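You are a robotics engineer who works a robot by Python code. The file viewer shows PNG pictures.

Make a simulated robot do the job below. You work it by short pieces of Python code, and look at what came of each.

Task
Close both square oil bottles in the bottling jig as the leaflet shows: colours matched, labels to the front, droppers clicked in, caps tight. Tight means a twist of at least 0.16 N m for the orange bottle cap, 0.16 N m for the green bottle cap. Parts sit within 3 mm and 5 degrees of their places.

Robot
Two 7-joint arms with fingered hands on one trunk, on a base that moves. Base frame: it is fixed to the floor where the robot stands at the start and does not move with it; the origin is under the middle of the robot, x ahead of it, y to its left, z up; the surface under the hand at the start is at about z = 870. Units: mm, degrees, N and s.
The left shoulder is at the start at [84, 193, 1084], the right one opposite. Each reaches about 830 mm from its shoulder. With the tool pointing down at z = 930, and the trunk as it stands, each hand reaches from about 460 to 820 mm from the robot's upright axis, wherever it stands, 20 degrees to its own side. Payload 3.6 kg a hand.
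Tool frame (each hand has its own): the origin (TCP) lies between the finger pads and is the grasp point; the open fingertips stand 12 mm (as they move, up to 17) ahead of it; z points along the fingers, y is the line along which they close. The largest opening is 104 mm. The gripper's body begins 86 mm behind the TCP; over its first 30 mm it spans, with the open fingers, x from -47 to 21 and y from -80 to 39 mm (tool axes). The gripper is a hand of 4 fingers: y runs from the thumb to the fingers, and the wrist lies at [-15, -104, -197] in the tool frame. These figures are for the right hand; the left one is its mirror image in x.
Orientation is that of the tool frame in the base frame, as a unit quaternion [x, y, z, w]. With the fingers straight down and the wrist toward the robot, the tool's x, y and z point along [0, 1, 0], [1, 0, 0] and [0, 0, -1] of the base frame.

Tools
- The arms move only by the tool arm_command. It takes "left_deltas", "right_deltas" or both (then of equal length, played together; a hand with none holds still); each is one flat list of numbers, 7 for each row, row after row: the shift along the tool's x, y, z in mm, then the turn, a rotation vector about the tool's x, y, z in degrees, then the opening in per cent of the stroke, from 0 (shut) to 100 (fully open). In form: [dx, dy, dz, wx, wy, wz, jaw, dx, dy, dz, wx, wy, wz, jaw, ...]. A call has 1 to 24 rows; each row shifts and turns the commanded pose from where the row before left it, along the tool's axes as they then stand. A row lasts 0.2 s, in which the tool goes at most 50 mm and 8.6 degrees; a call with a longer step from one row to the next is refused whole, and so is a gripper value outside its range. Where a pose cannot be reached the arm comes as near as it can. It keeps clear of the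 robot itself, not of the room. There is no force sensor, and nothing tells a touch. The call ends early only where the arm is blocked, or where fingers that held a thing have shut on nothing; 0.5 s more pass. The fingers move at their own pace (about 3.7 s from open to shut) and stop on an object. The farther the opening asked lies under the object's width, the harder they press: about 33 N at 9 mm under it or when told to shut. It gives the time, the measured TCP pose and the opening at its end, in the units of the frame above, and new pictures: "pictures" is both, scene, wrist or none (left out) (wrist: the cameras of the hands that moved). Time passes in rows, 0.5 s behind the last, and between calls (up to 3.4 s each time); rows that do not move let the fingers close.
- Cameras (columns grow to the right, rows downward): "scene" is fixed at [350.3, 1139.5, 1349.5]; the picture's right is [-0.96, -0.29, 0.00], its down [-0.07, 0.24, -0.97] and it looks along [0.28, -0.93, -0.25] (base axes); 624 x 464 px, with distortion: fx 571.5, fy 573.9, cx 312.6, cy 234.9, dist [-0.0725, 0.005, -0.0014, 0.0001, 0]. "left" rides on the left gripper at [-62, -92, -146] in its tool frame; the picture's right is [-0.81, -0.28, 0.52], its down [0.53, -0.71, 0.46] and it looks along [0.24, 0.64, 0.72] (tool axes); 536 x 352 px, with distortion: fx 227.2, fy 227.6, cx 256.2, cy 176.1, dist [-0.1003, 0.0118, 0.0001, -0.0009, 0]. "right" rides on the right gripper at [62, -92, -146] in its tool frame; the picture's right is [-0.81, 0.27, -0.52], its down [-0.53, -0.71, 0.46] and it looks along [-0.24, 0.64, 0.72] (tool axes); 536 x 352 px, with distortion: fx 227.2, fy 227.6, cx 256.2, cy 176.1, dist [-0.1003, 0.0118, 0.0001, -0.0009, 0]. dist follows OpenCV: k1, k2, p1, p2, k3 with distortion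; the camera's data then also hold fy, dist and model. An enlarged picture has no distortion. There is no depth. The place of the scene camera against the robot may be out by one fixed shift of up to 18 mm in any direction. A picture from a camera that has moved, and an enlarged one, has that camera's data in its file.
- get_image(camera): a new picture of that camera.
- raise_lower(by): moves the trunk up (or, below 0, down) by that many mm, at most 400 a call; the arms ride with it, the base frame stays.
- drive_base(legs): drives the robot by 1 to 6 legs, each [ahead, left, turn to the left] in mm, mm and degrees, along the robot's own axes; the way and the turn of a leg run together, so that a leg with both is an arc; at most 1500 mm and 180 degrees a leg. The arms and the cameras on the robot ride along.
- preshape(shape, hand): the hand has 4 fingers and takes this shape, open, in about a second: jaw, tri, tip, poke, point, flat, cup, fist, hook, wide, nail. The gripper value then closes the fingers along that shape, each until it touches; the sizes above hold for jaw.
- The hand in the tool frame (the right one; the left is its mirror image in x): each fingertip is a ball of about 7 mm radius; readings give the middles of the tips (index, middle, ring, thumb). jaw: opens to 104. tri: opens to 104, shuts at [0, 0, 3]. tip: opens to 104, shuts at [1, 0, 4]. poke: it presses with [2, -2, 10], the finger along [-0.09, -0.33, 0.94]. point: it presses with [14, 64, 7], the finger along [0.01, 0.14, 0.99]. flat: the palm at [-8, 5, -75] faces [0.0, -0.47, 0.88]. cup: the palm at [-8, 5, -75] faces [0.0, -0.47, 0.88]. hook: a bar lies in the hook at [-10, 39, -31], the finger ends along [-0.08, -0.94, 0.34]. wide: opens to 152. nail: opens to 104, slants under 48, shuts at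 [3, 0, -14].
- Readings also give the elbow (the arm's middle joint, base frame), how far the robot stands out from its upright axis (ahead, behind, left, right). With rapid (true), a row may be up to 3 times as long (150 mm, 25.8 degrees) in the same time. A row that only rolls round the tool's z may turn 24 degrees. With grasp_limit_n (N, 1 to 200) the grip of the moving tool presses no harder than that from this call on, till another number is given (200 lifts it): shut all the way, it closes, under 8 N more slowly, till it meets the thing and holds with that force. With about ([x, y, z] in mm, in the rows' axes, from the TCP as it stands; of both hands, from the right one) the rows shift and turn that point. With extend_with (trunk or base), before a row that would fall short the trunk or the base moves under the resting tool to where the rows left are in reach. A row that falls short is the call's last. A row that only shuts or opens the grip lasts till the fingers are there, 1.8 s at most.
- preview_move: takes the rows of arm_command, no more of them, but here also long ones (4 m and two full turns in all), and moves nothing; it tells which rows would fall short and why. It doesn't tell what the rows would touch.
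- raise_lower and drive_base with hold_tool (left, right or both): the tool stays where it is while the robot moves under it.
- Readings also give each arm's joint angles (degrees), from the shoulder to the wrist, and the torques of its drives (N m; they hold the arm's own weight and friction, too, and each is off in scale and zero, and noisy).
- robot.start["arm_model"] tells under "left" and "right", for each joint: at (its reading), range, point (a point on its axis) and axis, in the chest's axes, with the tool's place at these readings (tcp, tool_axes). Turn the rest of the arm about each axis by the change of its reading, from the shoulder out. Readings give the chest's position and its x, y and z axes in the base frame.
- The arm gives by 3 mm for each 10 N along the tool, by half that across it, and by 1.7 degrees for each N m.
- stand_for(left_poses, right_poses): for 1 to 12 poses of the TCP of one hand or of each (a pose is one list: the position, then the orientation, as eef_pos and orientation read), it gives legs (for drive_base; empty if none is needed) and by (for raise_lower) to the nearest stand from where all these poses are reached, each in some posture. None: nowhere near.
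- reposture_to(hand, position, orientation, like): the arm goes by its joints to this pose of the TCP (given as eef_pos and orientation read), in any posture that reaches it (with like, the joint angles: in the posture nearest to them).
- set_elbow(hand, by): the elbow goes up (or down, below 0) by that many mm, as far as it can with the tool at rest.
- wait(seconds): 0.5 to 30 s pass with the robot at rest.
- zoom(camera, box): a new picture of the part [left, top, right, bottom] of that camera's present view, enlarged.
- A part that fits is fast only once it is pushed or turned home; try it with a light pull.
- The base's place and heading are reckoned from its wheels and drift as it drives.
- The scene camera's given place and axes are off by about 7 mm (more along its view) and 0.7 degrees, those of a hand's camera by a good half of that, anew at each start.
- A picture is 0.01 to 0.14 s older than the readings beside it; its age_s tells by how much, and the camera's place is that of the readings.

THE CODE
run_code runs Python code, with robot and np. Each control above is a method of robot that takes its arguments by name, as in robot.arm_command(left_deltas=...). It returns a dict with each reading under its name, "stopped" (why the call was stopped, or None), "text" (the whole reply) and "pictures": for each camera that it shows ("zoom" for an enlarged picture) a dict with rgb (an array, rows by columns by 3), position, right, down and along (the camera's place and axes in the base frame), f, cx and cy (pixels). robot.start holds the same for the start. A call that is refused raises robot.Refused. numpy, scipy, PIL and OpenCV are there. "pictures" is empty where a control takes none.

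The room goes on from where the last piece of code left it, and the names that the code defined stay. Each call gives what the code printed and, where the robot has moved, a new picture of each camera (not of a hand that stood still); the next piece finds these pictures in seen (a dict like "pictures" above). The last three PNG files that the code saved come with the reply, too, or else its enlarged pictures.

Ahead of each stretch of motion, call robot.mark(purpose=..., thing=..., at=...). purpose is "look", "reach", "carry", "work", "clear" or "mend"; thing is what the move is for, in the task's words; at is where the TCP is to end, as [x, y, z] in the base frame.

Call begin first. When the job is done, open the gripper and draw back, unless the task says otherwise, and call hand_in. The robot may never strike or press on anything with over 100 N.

Request:
begin()

```text
The code runs in /workdir/runs/start0.
t: 0.0
left_eef_pos: [472.6, 168.5, 1154.7]
left_orientation: [0.707, 0.707, 0.0, 0.0]
left_gripper_width: 103.8
left_shape: jaw
left_fingertips: [[-6.4, 58.1, 3.4], [10.8, 58.7, 3.7], [28.6, 60.1, 0.0], [0.8, -59.1, 1.3]]
left_joint angles: [137.8, 44.2, -52.3, 110.6, 81.3, -115.2, 59.1]
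left_joint torques: [13.25, -0.15, 4.83, -2.66, -0.37, 0.8, -0.15]
left_elbow: [314.3, 392.0, 1163.1]
right_eef_pos: [418.4, -212.0, 1122.0]
right_orientation: [0.707, 0.707, 0.001, 0.0]
right_gripper_width: 103.6
right_shape: jaw
right_fingertips: [[6.2, 57.8, 2.8], [-10.8, 59.0, 3.8], [-27.9, 58.8, 0.6], [-0.1, -59.2, 2.1]]
right_joint angles: [32.1, 126.7, 37.5, 124.8, 110.1, -69.0, 54.1]
right_joint torques: [5.83, 5.8, 4.47, -4.25, -0.49, 0.34, 0.13]
right_elbow: [110.5, -431.3, 1283.2]
trunk travel left (down, up): [-314.0, 222.0]
robot x, y, heading: [0.5, 2.4, 0.1]
stands out: [549.0, 282.0, 470.0, 509.0]
chest position: [68.2, -0.4, 1094.4]
chest axes: [[0.8335, 0.0, -0.5526], [0.0, 1.0, 0.0], [0.5526, 0.0, 0.8335]]
at 0 s; pictures: scene, right, left
```

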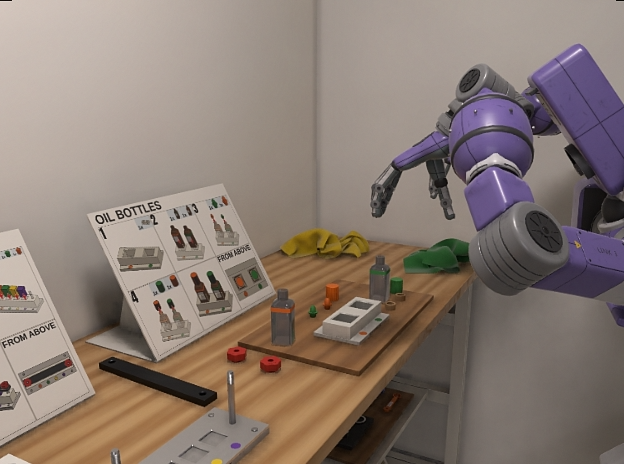

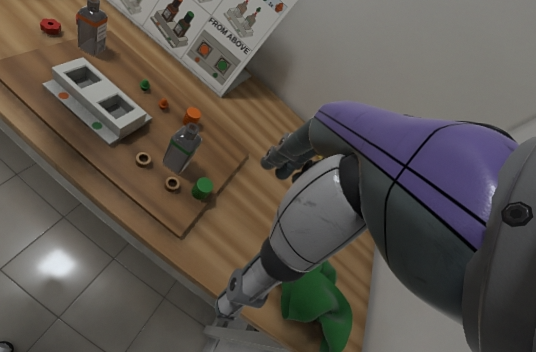

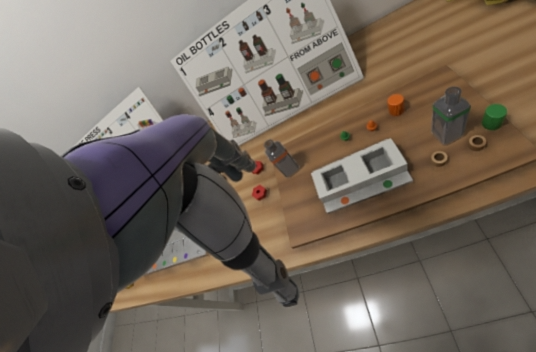

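```python
from PIL import Image
def save(p,n): Image.fromarray(p['rgb']).save(n)
r=robot.zoom(camera='scene',box=[80,175,290,365]); save(r['pictures']['zoom'],'a.png')
r=robot.zoom(camera='scene',box=[235,240,445,385]); save(r['pictures']['zoom'],'b.png')
r=robot.zoom(camera='left',box=[165,0,375,145]); save(r['pictures']['zoom'],'c.png')
print(r['text']); print({k:v for k,v in r['pictures']['zoom'].items() if k!='rgb'}, r['pictures']['zoom']['rgb'].shape)
print(robot.start.keys()); print(robot.start['arm_model'])
for c,p in robot.start['pictures'].items(): print(c,{k:v for k,v in p.items() if k!='rgb'})
```

```text
2.15 times; it has an f, cx and cy of its own
{'position': array([ 381.1,  105.3, 1299.4]), 'right': array([-0.2758, -0.8098, -0.5178]), 'down': array([-0.7138,  0.5334, -0.4538]), 'along': array([ 0.6437,  0.2445, -0.7252]), 'f': 489.0, 'cx': 232.9, 'cy': 417.9, 'age_s': 0.07} (351, 536, 3)
dict_keys(['stopped', 'text', 't', 'left_eef_pos', 'left_orientation', 'left_gripper_width', 'left_shape', 'left_fingertips', 'left_joint angles', 'left_joint torques', 'left_elbow', 'right_eef_pos', 'right_orientation', 'right_gripper_width', 'right_shape', 'right_fingertips', 'right_joint angles', 'right_joint torques', 'right_elbow', 'trunk travel left (down, up)', 'robot x, y, heading', 'stands out', 'chest position', 'chest axes', 'pictures', 'arm_model'])
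{'left': {'at': [137.78, 44.16, -52.33, 110.56, 81.3, -115.17, 59.07], 'range': [[-66.0, 170.0], [-23.0, 147.0], [-147.0, 147.0], [2.0, 144.0], [-164.0, 164.0], [-115.0, 115.0], [-172.0, 172.0]], 'point': [[20.0, 124.6, 0.0], [20.0, 192.6, 0.0], [65.1, 257.8, 49.7], [168.0, 393.4, 189.6], [157.6, 335.1, 266.0], [109.5, 183.0, 379.7], [161.3, 183.0, 361.3]], 'axis': [[0.0, -1.0, 0.0], [-0.7406, 0.0, 0.6719], [-0.482, -0.6967, -0.5313], [0.8723, -0.4384, -0.2166], [0.2461, 0.7763, -0.5803], [-0.2857, -0.514, -0.8088], [-0.9429, 0.0, 0.333]], 'slides': [False, False, False, False, False, False, False], 'tcp': [305.5, 168.0, 273.0], 'tool_axes': [[0.0, 1.0, 0.0], [0.8334, -0.0001, 0.5526], [0.5526, 0.0, -0.8334]]}, 'right': {'at': [32.11, 126.7, 37.52, 124.77, 110.12, -69.03, 54.08], 'range': [[-66.0, 170.0], [-23.0, 147.0], [-147.0, 147.0], [2.0, 144.0], [-164.0, 164.0], [-115.0, 115.0], [-172.0, 172.0]], 'point': [[20.0, -124.6, 0.0], [20.0, -192.6, 0.0], [-9.7, -267.7, 47.4], [-67.1, -432.2, 182.3], [-19.9, -375.6, 244.9], [81.9, -227.5, 322.8], [133.7, -227.5, 304.4]], 'axis': [[0.0, -1.0, 0.0], [-0.847, 0.0, -0.5315], [-0.3177, -0.8018, 0.5062], [-0.8539, 0.474, 0.215], [0.5198, 0.7562, 0.3974], [0.2695, -0.5866, 0.7637], [0.943, -0.0001, -0.3329]], 'slides': [False, False, False, False, False, False, False], 'tcp': [277.9, -212.5, 216.1], 'tool_axes': [[0.0001, 1.0, 0.0], [0.8333, -0.0001, 0.5527], [0.5527, -0.0001, -0.8333]]}}
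scene {'position': array([ 350.3, 1139.5, 1349.5]), 'right': array([-0.9569, -0.2905,  0.    ]), 'down': array([-0.0716,  0.2359, -0.9691]), 'along': array([ 0.2815, -0.9274, -0.2465]), 'f': 571.5, 'cx': 312.6, 'cy': 234.9, 'fy': 573.9, 'dist': array([-0.0725,  0.005 , -0.0014,  0.0001,  0.    ]), 'model': 'radial', 'age_s': 0.065}
right {'position': array([ 325.9, -149.8, 1269.5]), 'right': array([ 0.2735, -0.8111,  0.517 ]), 'down': array([-0.7142, -0.5313, -0.4558]), 'along': array([ 0.6443, -0.2446, -0.7246]), 'f': 227.2, 'cx': 256.2, 'cy': 176.1, 'fy': 227.6, 'dist': array([-1.003e-01,  1.180e-02,  1.000e-04, -9.000e-04,  0.000e+00]), 'model': 'radial', 'age_s': 0.076}
left {'position': array([ 381.1,  105.3, 1299.4]), 'right': array([-0.2758, -0.8098, -0.5178]), 'down': array([-0.7138,  0.5334, -0.4538]), 'along': array([ 0.6437,  0.2445, -0.7252]), 'f': 227.2, 'cx': 256.2, 'cy': 176.1, 'fy': 227.6, 'dist': array([-1.003e-01,  1.180e-02,  1.000e-04, -9.000e-04,  0.000e+00]), 'model': 'radial', 'age_s': 0.07}
at 0 s; pictures: a.png, b.png, c.png
```

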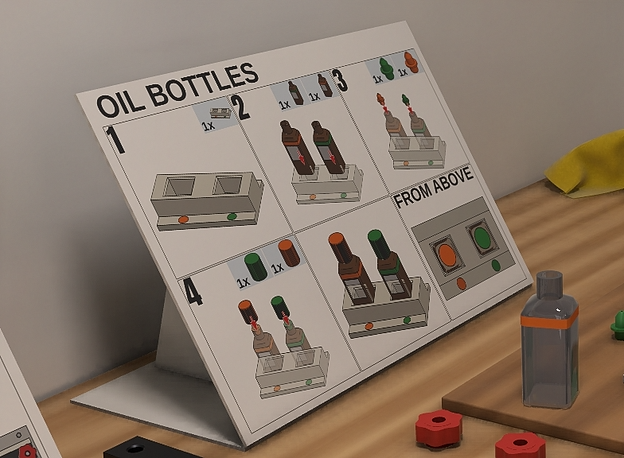

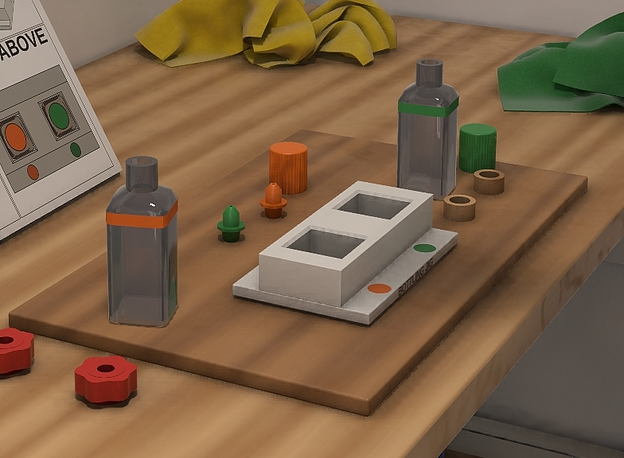

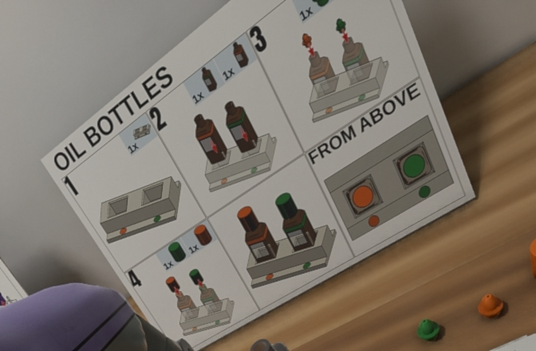

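```python
r=robot.zoom(camera='scene',box=[150,190,254,268]); save(r['pictures']['zoom'],'a.png')
r=robot.zoom(camera='scene',box=[130,260,244,345]); save(r['pictures']['zoom'],'b.png')
r=robot.zoom(camera='scene',box=[190,240,294,318]); save(r['pictures']['zoom'],'c.png')
```

```text
at 0 s; pictures: a.png, b.png, c.png
```

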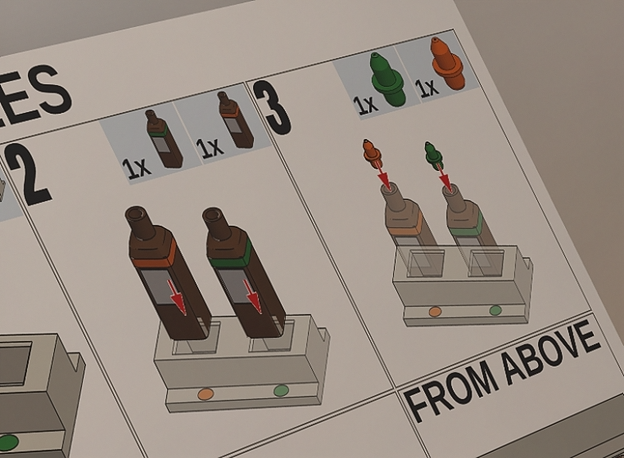

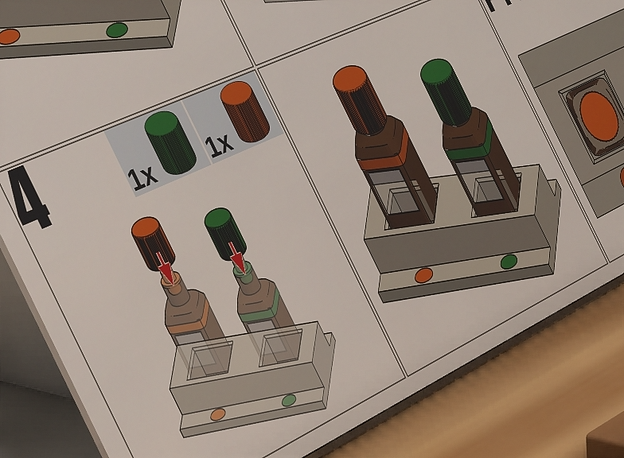

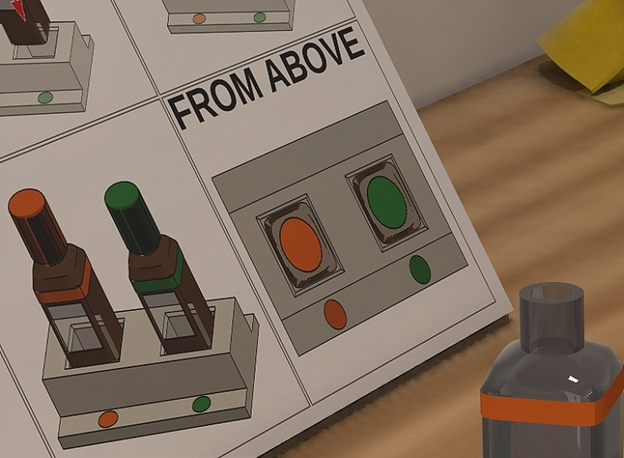

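```python
Z={}
def zm(cam,box,name=None):
    r=robot.zoom(camera=cam,box=box); p=r['pictures']['zoom']
    if name: save(p,name+'.png'); Z[name]=p
    return p
zm('scene',[250,275,354,353],'s1');zm('scene',[330,245,434,323],'s2');zm('scene',[300,275,404,353],'s3')
```

```text
at 0 s; pictures: s1.png, s2.png, s3.png
```

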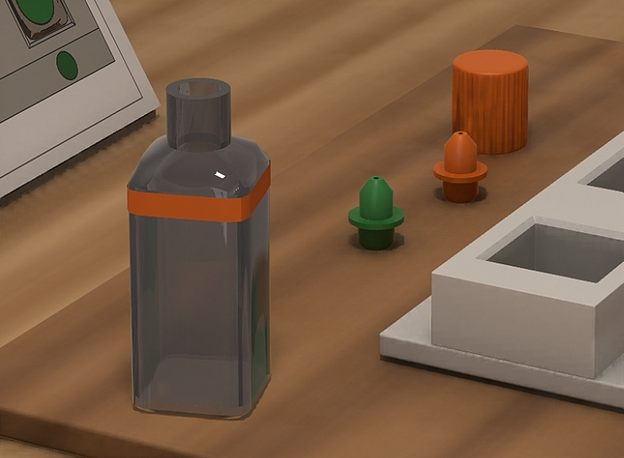

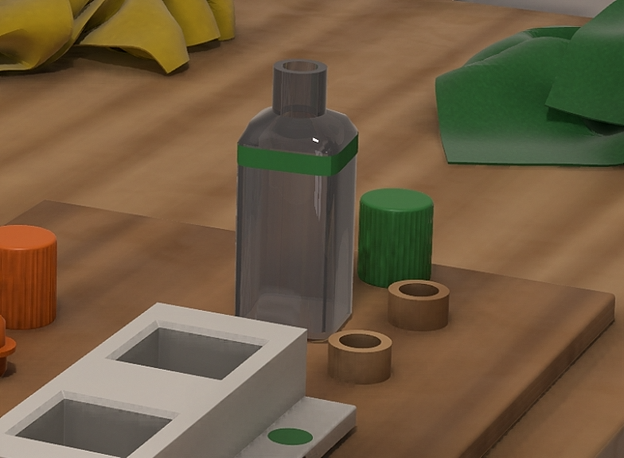

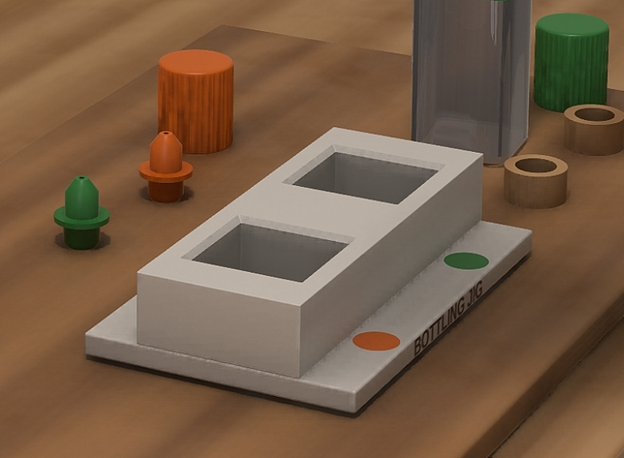

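```python
zm('left',[240,125,340,191],'l1');zm('left',[410,80,520,175],'l2');zm('left',[300,110,440,215],'l3')
```

```text
at 0 s; pictures: l1.png, l2.png, l3.png
```

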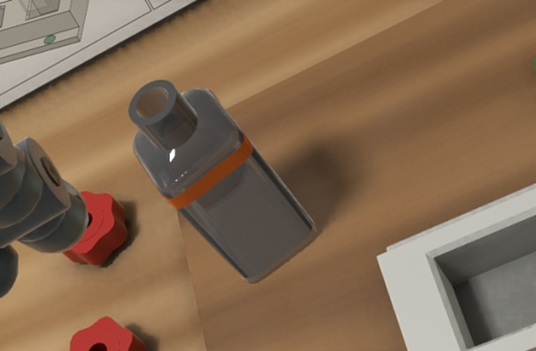

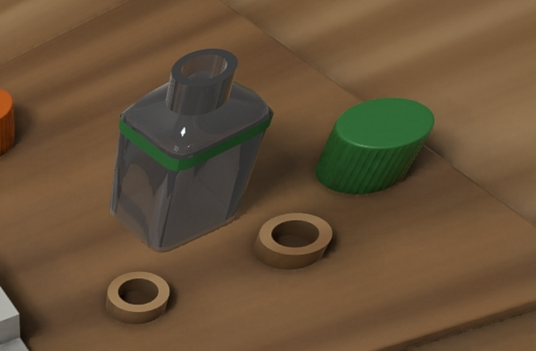

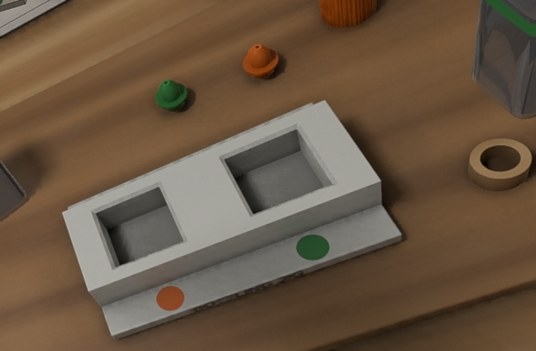

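```python
zm('right',[45,0,145,66],'r1');zm('right',[120,115,240,205],'r2');zm('right',[35,45,205,150],'r3')
```

```text
at 0 s; pictures: r1.png, r2.png, r3.png
```

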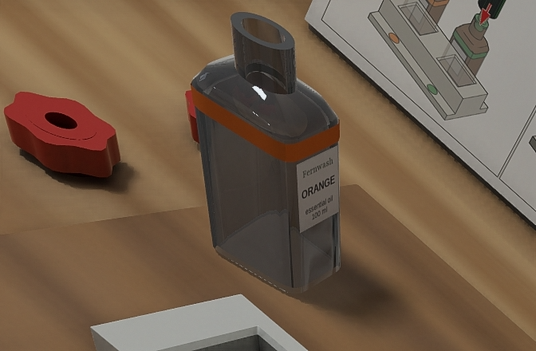

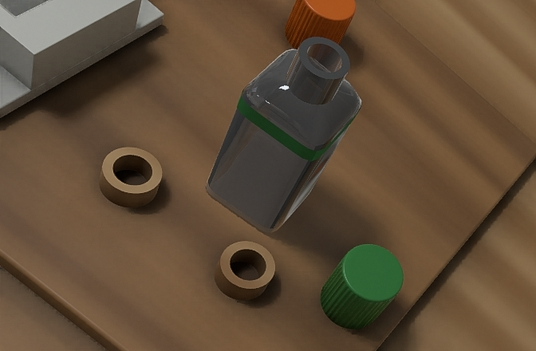

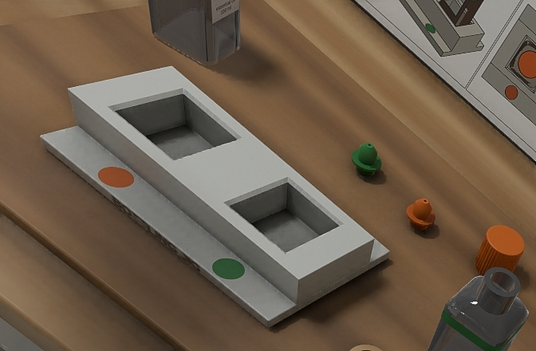

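```python
zm('right',[150,118,240,178],'r4');zm('left',[410,85,500,145],'l4');zm('scene',[355,250,405,305],'s4')
for n in Z: print(n,{k:v for k,v in Z[n].items() if k!='rgb'})
```

```text
s1 {'position': array([ 350.3, 1139.5, 1349.5]), 'right': array([-0.9569, -0.2905,  0.    ]), 'down': array([-0.0716,  0.2359, -0.9691]), 'along': array([ 0.2815, -0.9274, -0.2465]), 'f': 3348.2, 'cx': 374.5, 'cy': -234.3, 'age_s': 0.065}
s2 {'position': array([ 350.3, 1139.5, 1349.5]), 'right': array([-0.9569, -0.2905,  0.    ]), 'down': array([-0.0716,  0.2359, -0.9691]), 'along': array([ 0.2815, -0.9274, -0.2465]), 'f': 3351.8, 'cx': -97.2, 'cy': -59.1, 'age_s': 0.065}
s3 {'position': array([ 350.3, 1139.5, 1349.5]), 'right': array([-0.9569, -0.2905,  0.    ]), 'down': array([-0.0716,  0.2359, -0.9691]), 'along': array([ 0.2815, -0.9274, -0.2465]), 'f': 3344.6, 'cx': 80.0, 'cy': -234.0, 'age_s': 0.065}
l1 {'position': array([ 381.1,  105.3, 1299.4]), 'right': array([-0.2758, -0.8098, -0.5178]), 'down': array([-0.7138,  0.5334, -0.4538]), 'along': array([ 0.6437,  0.2445, -0.7252]), 'f': 1186.9, 'cx': 87.2, 'cy': 271.7, 'age_s': 0.07}
l2 {'position': array([ 381.1,  105.3, 1299.4]), 'right': array([-0.2758, -0.8098, -0.5178]), 'down': array([-0.7138,  0.5334, -0.4538]), 'along': array([ 0.6437,  0.2445, -0.7252]), 'f': 699.4, 'cx': -469.3, 'cy': 354.4, 'age_s': 0.07}
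l3 {'position': array([ 381.1,  105.3, 1299.4]), 'right': array([-0.2758, -0.8098, -0.5178]), 'down': array([-0.7138,  0.5334, -0.4538]), 'along': array([ 0.6437,  0.2445, -0.7252]), 'f': 701.4, 'cx': -108.9, 'cy': 221.5, 'age_s': 0.07}
r1 {'position': array([ 325.9, -149.8, 1269.5]), 'right': array([ 0.2735, -0.8111,  0.517 ]), 'down': array([-0.7142, -0.5313, -0.4558]), 'along': array([ 0.6443, -0.2446, -0.7246]), 'f': 864.5, 'cx': 963.9, 'cy': 790.3, 'age_s': 0.076}
r2 {'position': array([ 325.9, -149.8, 1269.5]), 'right': array([ 0.2735, -0.8111,  0.517 ]), 'down': array([-0.7142, -0.5313, -0.4558]), 'along': array([ 0.6443, -0.2446, -0.7246]), 'f': 850.7, 'cx': 564.8, 'cy': 238.6, 'age_s': 0.076}
r3 {'position': array([ 325.9, -149.8, 1269.5]), 'right': array([ 0.2735, -0.8111,  0.517 ]), 'down': array([-0.7142, -0.5313, -0.4558]), 'along': array([ 0.6443, -0.2446, -0.7246]), 'f': 597.6, 'cx': 671.3, 'cy': 408.8, 'age_s': 0.076}
r4 {'position': array([ 325.9, -149.8, 1269.5]), 'right': array([ 0.2735, -0.8111,  0.517 ]), 'down': array([-0.7142, -0.5313, -0.4558]), 'along': array([ 0.6443, -0.2446, -0.7246]), 'f': 1293.7, 'cx': 624.9, 'cy': 339.9, 'age_s': 0.076}
l4 {'position': array([ 381.1,  105.3, 1299.4]), 'right': array([-0.2758, -0.8098, -0.5178]), 'down': array([-0.7138,  0.5334, -0.4538]), 'along': array([ 0.6437,  0.2445, -0.7252]), 'f': 987.9, 'cx': -705.4, 'cy': 477.7, 'age_s': 0.07}
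s4 {'position': array([ 350.3, 1139.5, 1349.5]), 'right': array([-0.9569, -0.2905,  0.    ]), 'down': array([-0.0716,  0.2359, -0.9691]), 'along': array([ 0.2815, -0.9274, -0.2465]), 'f': 4767.2, 'cx': -251.4, 'cy': -125.9, 'age_s': 0.065}
at 0 s; pictures: r4.png, l4.png, s4.png
```

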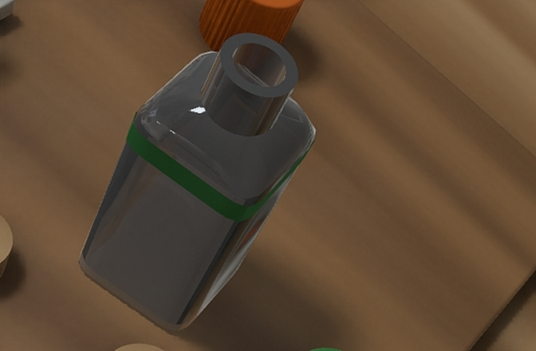

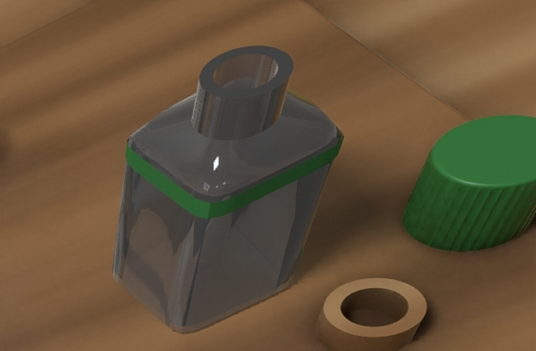

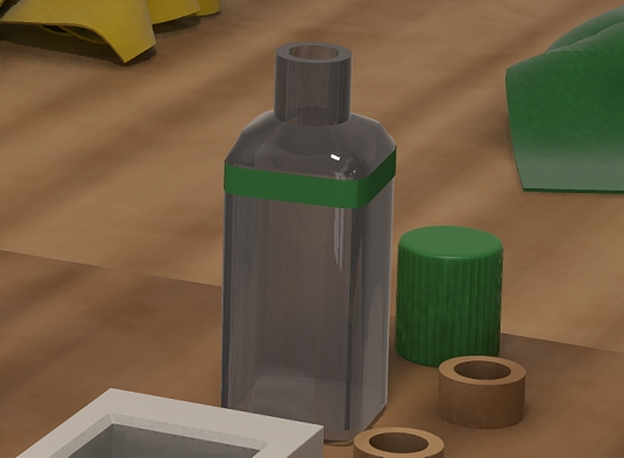

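```python
import cv2
def big(p,name,s=2,gain=1.0):
    im=cv2.resize(p['rgb'],None,fx=s,fy=s,interpolation=cv2.INTER_CUBIC)
    im=np.clip(im.astype(float)*gain,0,255).astype(np.uint8)
    Image.fromarray(im).save(name)
p=zm('right',[165,135,215,178]); big(p,'a.png',2,1.8)
p=zm('right',[70,10,125,60]); big(p,'b.png',2,1.8)
print(p['f'])
```

```text
1196.3
at 0 s; pictures: a.png, b.png
```

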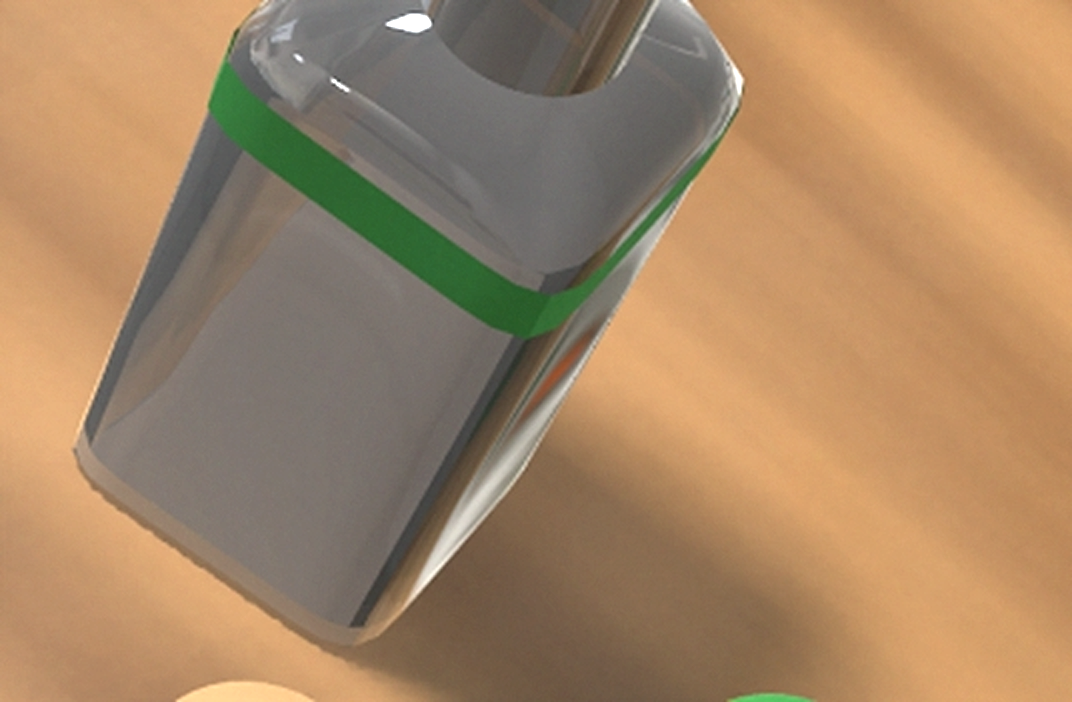

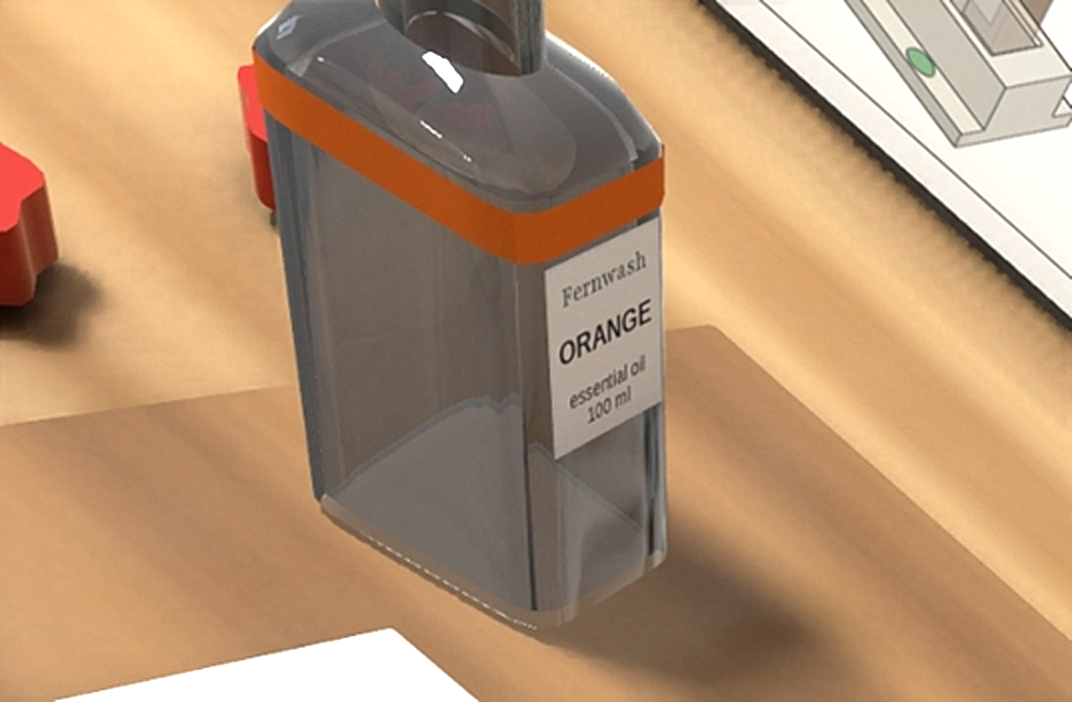

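```python
from scipy.spatial.transform import Rotation as Rot
from scipy.optimize import least_squares
np.set_printoptions(precision=2,suppress=True,linewidth=160)
def ray(p,uv):
    uv=np.array(uv,float)
    if 'dist' in p:
        K=np.array([[p['f'],0,p['cx']],[0,p['fy'],p['cy']],[0,0,1]])
        x,y=cv2.undistortPointsIter(uv.reshape(1,1,2),K,np.array(p['dist']),None,None,(3,100,1e-9)).ravel()
    else:
        x,y=(uv[0]-p['cx'])/p['f'],(uv[1]-p['cy'])/p['f']
    d=x*np.array(p['right'])+y*np.array(p['down'])+np.array(p['along'])
    return np.array(p['position'],float),d/np.linalg.norm(d)
def tri(obs):
    A=np.zeros((3,3));b=np.zeros(3);rs=[]
    for n,uv in obs:
        o,d=ray(Z[n] if isinstance(n,str) else n,uv);M=np.eye(3)-np.outer(d,d);A+=M;b+=M@o;rs.append((o,M))
    X=np.linalg.solve(A,b)
    return X,np.array([np.linalg.norm(M@(X-o)) for o,M in rs])
OBS={
'jBL':[('s3',(138,271)),('l3',(63,212)),('r3',(172,66))],
'jFL':[('s3',(301,305)),('l3',(88,290)),('r3',(68,89))],
'jFR':[('s3',(483,153)),('l3',(381,179)),('r3',(298,279))],
'jBR':[('s3',(335,127)),('l3',(325,101)),('r3',(374,238))],
'dotO':[('s3',(376,341)),('l3',(170,298)),('r3',(115,176))],
'dotG':[('s3',(466,261)),('l3',(313,247)),('r3',(228,268))],
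'dropG':[('s3',(81,177)),('l3',(167,81)),('r3',(368,144))],
'dropO':[('s3',(166,132)),('l3',(258,46)),('r3',(426,200))],
'neckO':[('s1',(198,88)),('l1',(153,102)),('r1',(263,31))],
'neckG':[('s4',(314,52)),('l4',(246,70)),('r4',(259,65))],
'capG':[('s4',(450,241)),('l2',(383,122)),('r2',(372,271))],
'capO':[('s3',(196,61)),('r3',(505,240))],
'ring1':[('s2',(360,340)),('l2',(138,290)),('r2',(131,170))],
'ring2':[('s2',(418,290)),('l2',(296,234)),('r2',(247,264))],
}
for k,o in OBS.items():
    X,e=tri(o); print(k,X,e, tri(o[1:])[0] if len(o)>2 else '')
```

```text
jBL [641.69 129.99 916.94] [10.76  8.03  9.11] [629.84 121.8  940.03]
jFL [583.44 141.75 916.37] [10.68  9.04  8.57] [574.58 132.83 939.74]
jFR [553.48 -15.11 915.88] [12.16  8.75  7.23] [550.22 -16.18 933.58]
jBR [611.51 -26.2  916.43] [12.47  6.91  8.21] [607.34 -26.83 932.57]
dotO [566.02 105.17 890.14] [10.8   9.32  8.48] [558.48  98.09 914.33]
dotG [551.    26.11 889.51] [11.56  8.96  7.69] [546.48  23.3  910.24]
dropG [693.22  27.84 907.88] [11.99  7.44  9.06] [682.1   24.99 928.46]
dropO [677.37 -27.58 907.58] [12.82  6.17  9.2 ] [670.91 -28.17 924.38]
neckO [708.52 167.8  988.35] [10.27  7.16 10.15] [ 690.61  157.02 1009.46]
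neckG [ 577.24 -116.31  987.24] [13.58  6.28  8.02] [ 577.87 -115.34  997.28]
capG [ 549.27 -184.78  911.24] [13.7   7.37  6.99] [ 551.43 -182.77  921.36]
capO [681.39 -87.17 913.17] [10.7 10.7] 
ring1 [543.04 -70.1  891.74] [12.4   8.72  6.49] [541.71 -69.47 907.74]
ring2 [ 531.19 -135.35  889.97] [12.75  7.84  6.65] [ 531.59 -133.3   903.69]
at 0 s; pictures: none, as the robot has not moved
```

```python
def proj(p,X):
    X=np.atleast_2d(np.array(X,float))-np.array(p['position'])
    z=X@np.array(p['along']);x=X@np.array(p['right'])/z;y=X@np.array(p['down'])/z
    if 'dist' in p:
        k1,k2,p1,p2,k3=p['dist'];r2=x*x+y*y;s=1+k1*r2+k2*r2**2+k3*r2**3
        x,y=x*s+2*p1*x*y+p2*(r2+2*x*x),y*s+p1*(r2+2*y*y)+2*p2*x*y
        return np.c_[x*p['f']+p['cx'],y*p['fy']+p['cy']]
    return np.c_[x*p['f']+p['cx'],y*p['f']+p['cy']]
S=dict(robot.start)
def pose(h,s=None):
    s=s or S
    return np.array(s[h+'_eef_pos'],float),Rot.from_quat(s[h+'_orientation'])
def tips(h,s=None):
    s=s or S
    P,R=pose(h,s);return P+R.apply(np.array(s[h+'_fingertips']))
def show(p,name,pts=None,s=2,gain=1.0,rad=None,lines=None):
    im=cv2.resize(p['rgb'],None,fx=s,fy=s,interpolation=cv2.INTER_CUBIC)
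    im=np.clip(im.astype(float)*gain,0,255).astype(np.uint8)
    if pts is not None:
        pts=np.atleast_2d(pts)
        for X,uv in zip(pts,proj(p,pts)):
            c=tuple(int(round(v*16)) for v in ((uv+.5)*s-.5))
            if max(abs(c[0]),abs(c[1]))>1e6: continue
            cv2.circle(im,c,2*16,(255,0,0),-1,cv2.LINE_AA,4)
            if rad:
                d=(X-p['position'])@p['along']; cv2.circle(im,c,int(rad*p['f']/d*s*16),(0,255,255),1,cv2.LINE_AA,4)
    if lines is not None:
        for L in lines:
            uv=((proj(p,L)+.5)*s-.5)
            if np.abs(uv).max()>2e4: continue
            cv2.polylines(im,[np.round(uv*16).astype(np.int32)],False,(0,255,255),1,cv2.LINE_AA,4)
    Image.fromarray(im).save(name)
p=zm('scene',[360,150,464,228],'sf'); show(p,'a.png',np.r_[tips('left'),tips('right')],rad=7,gain=1.3)
p=zm('right',[205,130,330,335],'rf'); show(p,'b.png',tips('right'),rad=7,gain=1.5)
p=zm('left',[195,130,320,335],'lf'); show(p,'c.png',tips('left'),rad=7,gain=1.5)
```

```text
at 0 s; pictures: b.png, lf.png, c.png
```

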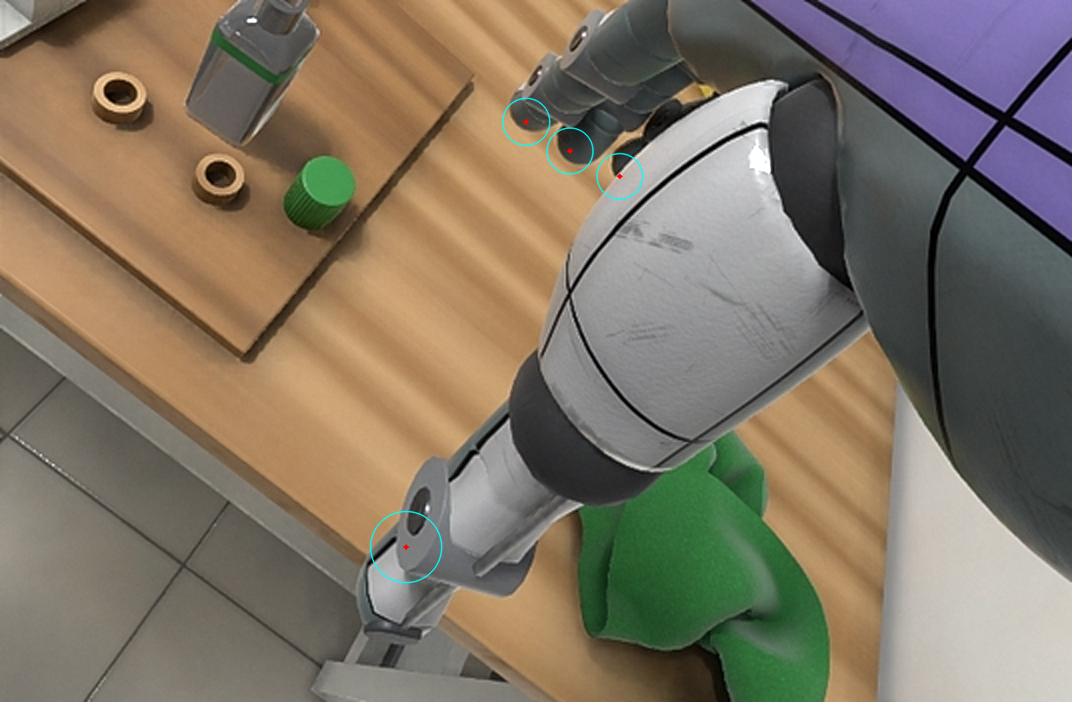

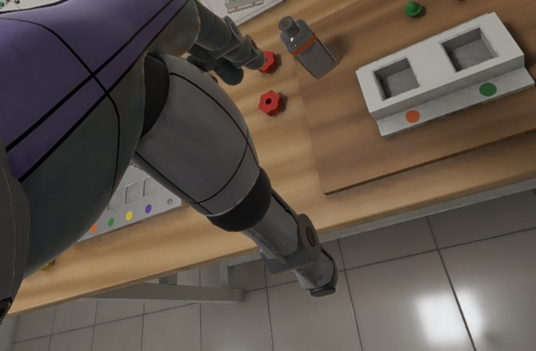

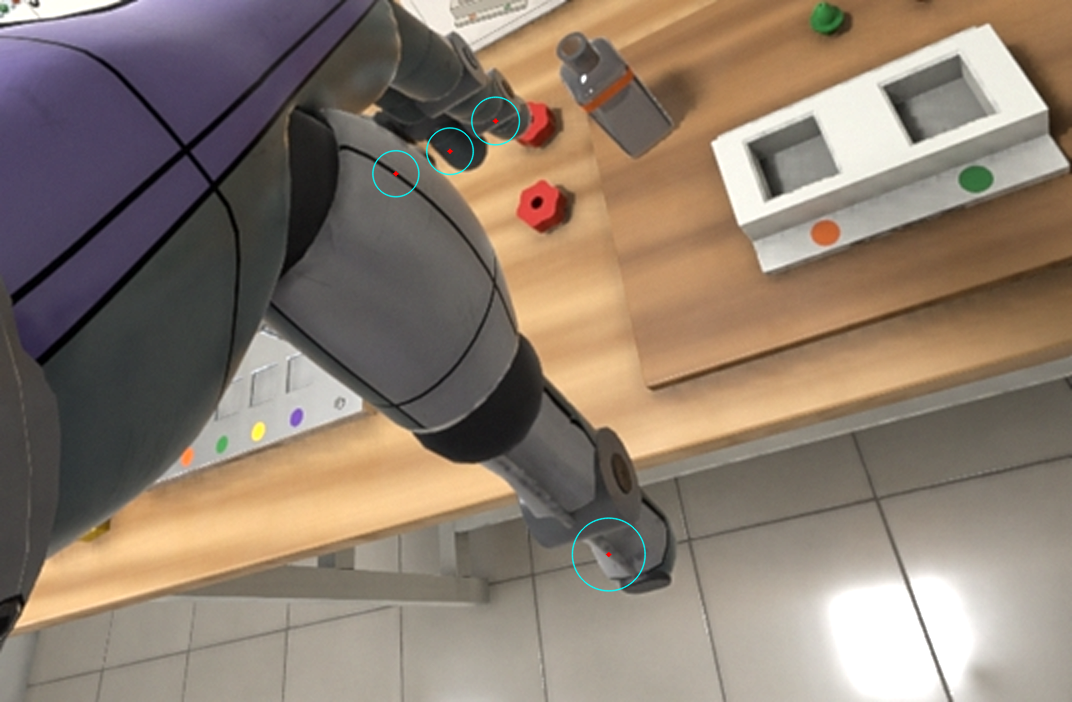

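View /workdir/runs/start0/a.png

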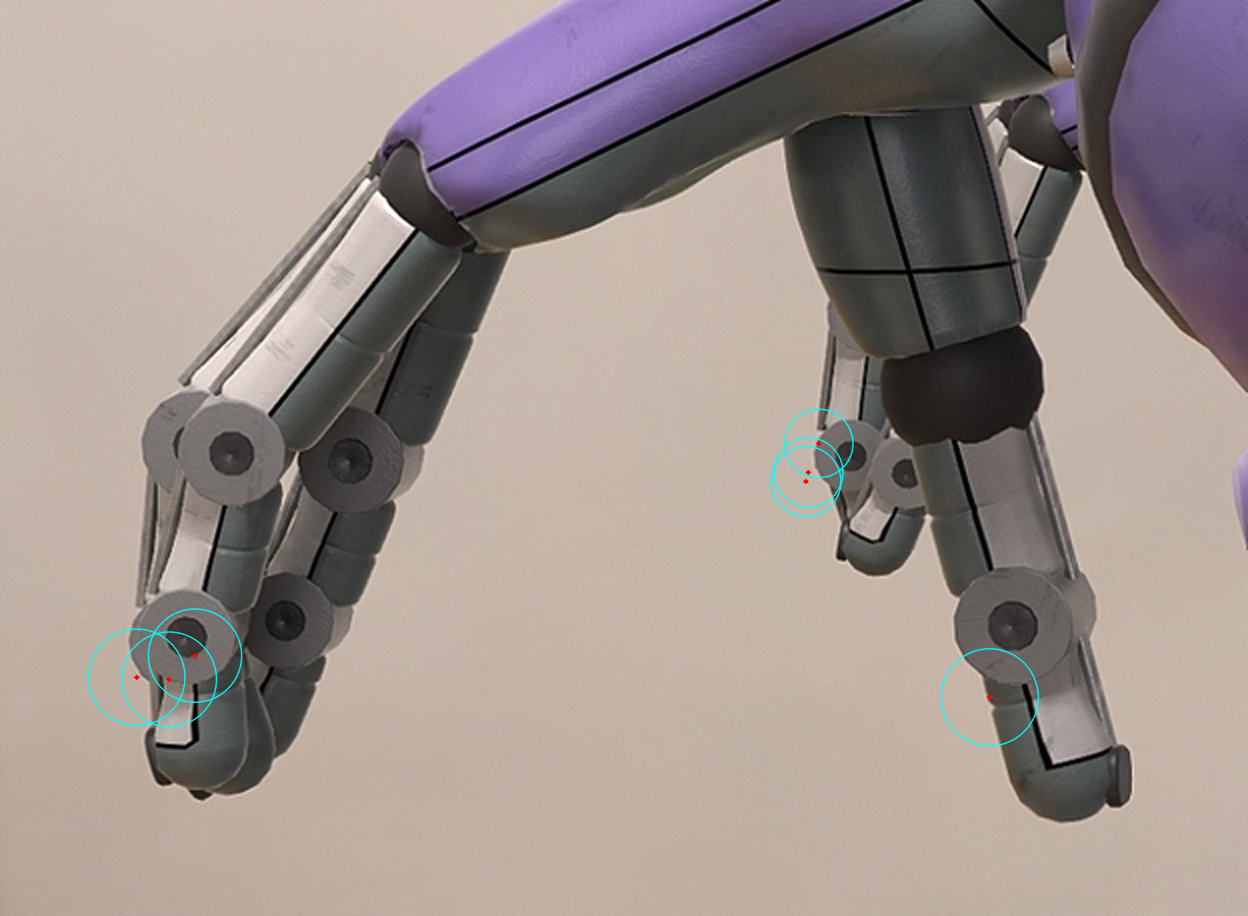

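```python
def zm(cam,box,name=None):
    r=robot.zoom(camera=cam,box=[int(round(b)) for b in box]); p=dict(r['pictures']['zoom']); p['cam']=cam; p['S']={k:v for k,v in S.items() if k not in('pictures','text')}
    if name: Z[name]=p
    return p
for n,p in Z.items():
    p['cam']={'s':'scene','l':'left','r':'right'}[n[0]]; p['S']={k:v for k,v in S.items() if k not in('pictures','text')}
def mosaic(ps,name,gain=1.0,cols=2):
    H=max(p['rgb'].shape[0] for p in ps);W=max(p['rgb'].shape[1] for p in ps)
    rows=(len(ps)+cols-1)//cols
    im=np.zeros((H*rows,W*cols,3),np.uint8)
    for i,p in enumerate(ps):
        a=np.clip(p['rgb'].astype(float)*gain,0,255).astype(np.uint8)
        im[H*(i//cols):H*(i//cols)+a.shape[0],W*(i%cols):W*(i%cols)+a.shape[1]]=a
    Image.fromarray(im).save(name); print(name,'tile',W,H)
mosaic([zm('right',[235,135,325,194],'rf1'),zm('right',[190,270,280,329],'rf2'),zm('left',[195,135,285,194],'lf1'),zm('left',[235,255,325,314],'lf2')],'a.png',1.9)
```

```text
a.png tile 536 351
at 0 s; pictures: a.png
```

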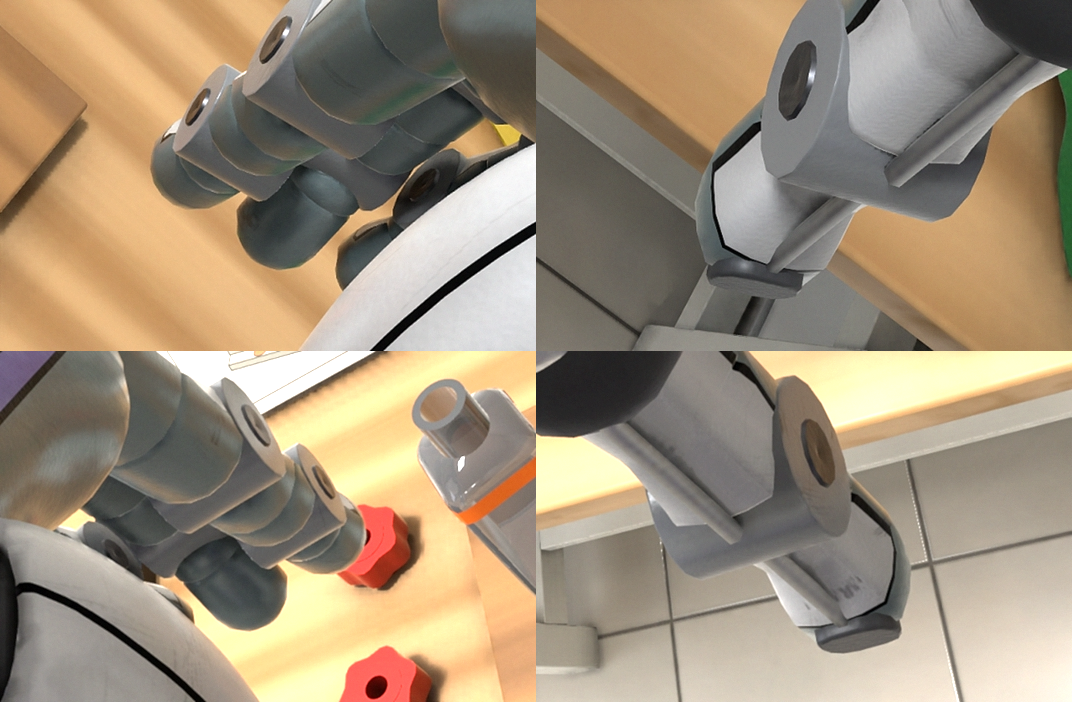

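```python
CAL={'scene':np.zeros(6),'left':np.zeros(6),'right':np.zeros(6)}  # shift (cam axes, mm), rotvec (cam axes, deg)
def cor(p,cal=None):
    c=(cal or CAL)[p['cam']]
    M=np.c_[p['right'],p['down'],p['along']]
    U,_,Vt=np.linalg.svd(M);M=U@Vt
    q=dict(p);q['position']=np.array(p['position'])+M@c[:3]
    M2=M@Rot.from_rotvec(np.radians(c[3:])).as_matrix()
    q['right'],q['down'],q['along']=M2.T
    return q
NOM=np.array([[6,58.6,3],[-11,59,4],[-28,60,0],[0,-59.6,2.]])
def ntips(h,s):
    P,R=pose(h,s);return P+R.apply(NOM*([-1,1,1] if h=='left' else 1))
S0=Z['s1']['S']
tl,tr=ntips('left',S0),ntips('right',S0)
KNOWN=[('rf1',(193,166),tr[0],.7),('rf1',(280,226),tr[1],.7),('rf2',(229,215),tr[3],1.2),
('lf1',(324,181),tl[0],.7),('lf1',(245,236),tl[1],.7),('lf2',(309,224),tl[3],1.2),
('sf',(531,383),tl[3],1),('sf',(100,371),tl[2],1),('sf',(114,374),tl[1],1),('sf',(438.5,269.5),tr[0],1)]
def ba(OBS,KNOWN,cons=None,verbose=True):
    names=list(OBS);X0=np.array([tri([(cor(Z[n]),uv) for n,uv in OBS[k]])[0] for k in names])
    def res(v):
        cal={'scene':v[:6],'left':v[6:12],'right':v[12:18]};X=dict(zip(names,v[18:].reshape(-1,3)))
        C={}
        def g(n):
            if n not in C:C[n]=cor(Z[n],cal)
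            return C[n]
        r=[v[:3]/12,v[3:6]/.6,v[6:9]/3,v[9:12]/.35,v[12:15]/3,v[15:18]/.35]
        for k in names:
            for n,uv in OBS[k]:
                p=g(n);d=(X[k]-p['position'])@p['along']
                r.append((proj(p,X[k])[0]-uv)*d/p['f']/.5)
        for n,uv,Y,sg in KNOWN:
            p=g(n);d=(Y-p['position'])@p['along'];r.append((proj(p,Y)[0]-uv)*d/p['f']/sg)
        if cons: r.append(cons(X))
        return np.concatenate(r)
    s=least_squares(res,np.r_[CAL['scene'],CAL['left'],CAL['right'],X0.ravel()],loss='soft_l1',f_scale=2)
    v=s.x;sd=np.sqrt(np.diag(np.linalg.inv(s.jac.T@s.jac)))
    cal={'scene':v[:6],'left':v[6:12],'right':v[12:18]};X=dict(zip(names,v[18:].reshape(-1,3)))
    if verbose:
        print(cal,'\nsd',sd[:18],'cost',s.cost,len(s.fun))
        for i,k in enumerate(names):print(k,X[k],sd[18+3*i:21+3*i],tri([(cor(Z[n],cal),uv) for n,uv in OBS[k]])[1])
        for n,uv,Y,sg in KNOWN:
            p=cor(Z[n],cal);print(n,(proj(p,Y)[0]-uv)*((Y-p['position'])@p['along'])/p['f'],end=' ')
    return cal,X
def cons(X):
    z=[X[k][2] for k in('jBL','jFL','jFR','jBR')]
    return np.array([(z[0]-z[1])/.3,(z[1]-z[2])/.3,(z[2]-z[3])/.3,(X['neckO'][2]-X['neckG'][2])/.3,(X['dropO'][2]-X['dropG'][2])/.3,(X['capO'][2]-X['capG'][2])/.4,(X['dotO'][2]-X['dotG'][2])/.3,(X['ring1'][2]-X['ring2'][2])/.4])
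cal,X=ba(OBS,KNOWN,cons)
```

```text
{'scene': array([ 4.25, -3.11, 11.52,  0.4 , -0.7 , -0.09]), 'left': array([-3.86,  1.33, -2.69,  0.1 , -0.15,  0.24]), 'right': array([-0.46,  1.98, 15.98, -0.07, -0.25,  0.23])} 
sd [2.45 2.26 5.1  0.13 0.14 0.16 0.87 0.96 1.16 0.21 0.18 0.12 0.87 0.86 1.36 0.19 0.2  0.11] cost 22.062979239711417 128
jBL [647.1  126.77 918.25] [1.21 0.88 1.18] [0.11 0.24 0.19]
jFL [588.72 138.16 918.26] [1.04 0.87 1.16] [0.35 0.6  0.39]
jFR [558.71 -18.29 918.29] [0.96 0.64 1.16] [0.16 0.41 0.28]
jBR [616.86 -29.24 918.25] [1.13 0.7  1.18] [0.12 0.41 0.43]
dotO [571.12 101.68 892.7 ] [1.05 0.79 1.24] [0.06 0.1  0.1 ]
dotG [556.04  22.86 892.65] [1.01 0.69 1.24] [0.1  0.15 0.17]
dropG [698.95  24.92 908.81] [1.41 0.86 1.36] [0.38 0.73 0.65]
dropO [682.97 -30.45 908.78] [1.35 0.8  1.36] [0.18 0.36 0.54]
neckO [714.85 165.21 988.36] [1.32 1.   1.04] [0.32 0.27 0.09]
neckG [ 582.85 -119.44  988.38] [0.94 0.66 1.02] [0.26 0.19 0.09]
capG [ 553.68 -184.81  916.02] [1.06 0.85 1.36] [0.09 0.17 0.1 ]
capO [688.4  -92.71 916.01] [1.46 0.86 1.37] [0.18 0.18]
ring1 [547.95 -72.38 895.46] [1.02 0.68 1.31] [0.03 0.47 0.45]
ring2 [ 535.67 -136.19  895.32] [1.04 0.75 1.33] [0.2  0.33 0.14]
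rf1 [0.14 0.26] rf1 [-0.3   0.32] rf2 [ 0.3  -1.53] lf1 [-0.13 -0.07] lf1 [0.02 0.22] lf2 [-0.37 -0.9 ] sf [0.83 0.12] sf [-0.12 -0.19] sf [ 0.06 -0.38] sf [-0.01  0.21]
at 0 s; pictures: none, as the robot has not moved
```

```python
import inspect
def ba(OBS,KNOWN,cons=None,verbose=True):
    names=list(OBS);X0=np.array([tri([(cor(Z[n]),uv) for n,uv in OBS[k]])[0] for k in names])
    sh=np.array([4,4,12.])
    def res(v):
        cal={'scene':v[:6],'left':v[6:12],'right':v[12:18]};X=dict(zip(names,v[18:].reshape(-1,3)))
        C={}
        def g(n):
            if n not in C:C[n]=cor(Z[n],cal)
            return C[n]
        r=[v[:3]/[12,12,22],v[3:6]/.6,v[6:9]/sh,v[9:12]/.35,v[12:15]/sh,v[15:18]/.35]
        for k in names:
            for n,uv in OBS[k]:
                p=g(n);d=(X[k]-p['position'])@p['along']
                r.append((proj(p,X[k])[0]-uv)*d/p['f']/.5)
        for n,uv,Y,sg in KNOWN:
            p=g(n);d=(Y-p['position'])@p['along'];r.append((proj(p,Y)[0]-uv)*d/p['f']/sg)
        if cons: r.append(cons(X))
        return np.concatenate(r)
    s=least_squares(res,np.r_[CAL['scene'],CAL['left'],CAL['right'],X0.ravel()],loss='soft_l1',f_scale=2)
    v=s.x;sd=np.sqrt(np.diag(np.linalg.inv(s.jac.T@s.jac)))
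    cal={'scene':v[:6],'left':v[6:12],'right':v[12:18]};X=dict(zip(names,v[18:].reshape(-1,3)))
    if verbose:
        print(cal,'\nsd',sd[:18],'cost',s.cost,len(s.fun))
        for i,k in enumerate(names):print(k,X[k],sd[18+3*i:21+3*i],tri([(cor(Z[n],cal),uv) for n,uv in OBS[k]])[1])
        for n,uv,Y,sg in KNOWN:
            p=cor(Z[n],cal);print(n,(proj(p,Y)[0]-uv)*((Y-p['position'])@p['along'])/p['f'],end=' ')
    return cal,X
CAL=cal
OBS.update({
'bFL':[('s3',(356,393)),('l3',(112,336)),('r3',(41,136))],
'bFR':[('s3',(532,230)),('l3',(402,237)),('r3',(269,325))],
'bBR':[('s3',(0,0)),('r3',(390,253))],
'oBL':[('s3',(181,258)),('l3',(94,212)),('r3',(186,89))],
'oFL':[('s3',(305,282)),('l3',(113,267)),('r3',(107,107))],
'oFR':[('s3',(362,237)),('l3',(186,240)),('r3',(177,159))],
'oBR':[('s3',(237,216)),('l3',(163,185)),('r3',(243,138))],
'gBL':[('s3',(283,182)),('l3',(221,156)),('r3',(287,177))],
'gFL':[('s3',(400,204)),('l3',(252,214)),('r3',(225,203))],
'gFR':[('s3',(447,165)),('l3',(334,184)),('r3',(284,252))],
'gBR':[('s3',(334,145)),('l3',(300,126)),('r3',(346,223))],
})
del OBS['bBR']
cal,X=ba(OBS,KNOWN,cons);CAL=cal
def onz(n,uv,z):
    o,d=ray(cor(Z[n] if isinstance(n,str) else n),uv);return o+d*(z-o[2])/d[2]
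```

```text
{'scene': array([ 2.98, -2.58, 15.08,  0.43, -0.61, -0.09]), 'left': array([-3.34,  1.25, -3.76,  0.09, -0.26,  0.22]), 'right': array([ 0.12,  2.12, 16.65, -0.01, -0.42,  0.22])} 
sd [2.42 2.25 5.11 0.13 0.14 0.16 0.9  0.99 1.21 0.21 0.19 0.11 0.89 0.86 1.32 0.19 0.21 0.1 ] cost 67.44266653435263 188
jBL [646.41 126.92 919.11] [1.2  0.9  1.18] [0.18 0.08 0.16]
jFL [588.17 138.28 919.1 ] [1.04 0.87 1.16] [0.19 0.56 0.48]
jFR [558.21 -18.17 919.12] [0.96 0.64 1.16] [0.15 0.53 0.45]
jBR [616.22 -29.02 919.08] [1.13 0.69 1.18] [0.09 0.21 0.22]
dotO [570.59 101.79 893.59] [1.06 0.8  1.24] [0.2  0.21 0.26]
dotG [555.55  22.98 893.54] [1.02 0.69 1.24] [0.15 0.23 0.19]
dropG [698.06  25.16 909.76] [1.41 0.89 1.36] [0.39 0.88 0.86]
dropO [682.11 -30.1  909.74] [1.34 0.8  1.36] [0.21 0.06 0.27]
neckO [714.06 165.33 989.07] [1.3  1.02 1.04] [0.24 0.01 0.25]
neckG [ 582.27 -119.23  989.07] [0.94 0.65 1.02] [0.31 0.37 0.07]
capG [ 553.13 -184.28  916.95] [1.07 0.83 1.36] [0.13 0.29 0.16]
capO [687.31 -92.14 916.93] [1.47 0.86 1.37] [0.28 0.28]
ring1 [547.46 -72.13 896.38] [1.03 0.68 1.31] [0.03 0.59 0.6 ]
ring2 [ 535.2  -135.81  896.26] [1.04 0.74 1.33] [0.19 0.25 0.1 ]
bFL [568.5 141.9 892.4] [1.07 0.88 1.29] [0.15 0.41 0.37]
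bFR [538.29 -14.81 891.28] [1.01 0.69 1.5 ] [1.4  1.14 1.21]
oBL [635.98 110.36 918.54] [1.18 0.88 1.24] [0.52 1.33 0.81]
oFL [591.59 119.6  919.58] [1.06 0.84 1.2 ] [0.62 1.31 0.72]
oFR [584.4   75.8  919.51] [1.16 0.79 1.23] [1.82 0.96 1.63]
oBR [627.51  67.52 918.42] [1.18 0.83 1.25] [1.02 1.99 0.98]
gBL [620.26  32.7  919.44] [1.12 0.74 1.23] [0.28 0.48 0.47]
gFL [577.11  40.44 919.29] [1.02 0.69 1.2 ] [0.75 0.78 0.08]
gFR [568.83  -1.15 919.42] [1.01 0.66 1.19] [0.58 0.51 0.36]
gBR [612.41 -11.06 918.84] [1.14 0.78 1.28] [0.15 1.56 1.7 ]
rf1 [0.21 0.29] rf1 [-0.16  0.39] rf2 [ 0.01 -1.12] lf1 [-0.21  0.01] lf1 [0.01 0.24] lf2 [-0.81 -1.41] sf [1.27 0.08] sf [-0.08 -0.24] sf [ 0.09 -0.41] sf [-0.3   0.32]
at 0 s; pictures: none, as the robot has not moved
```

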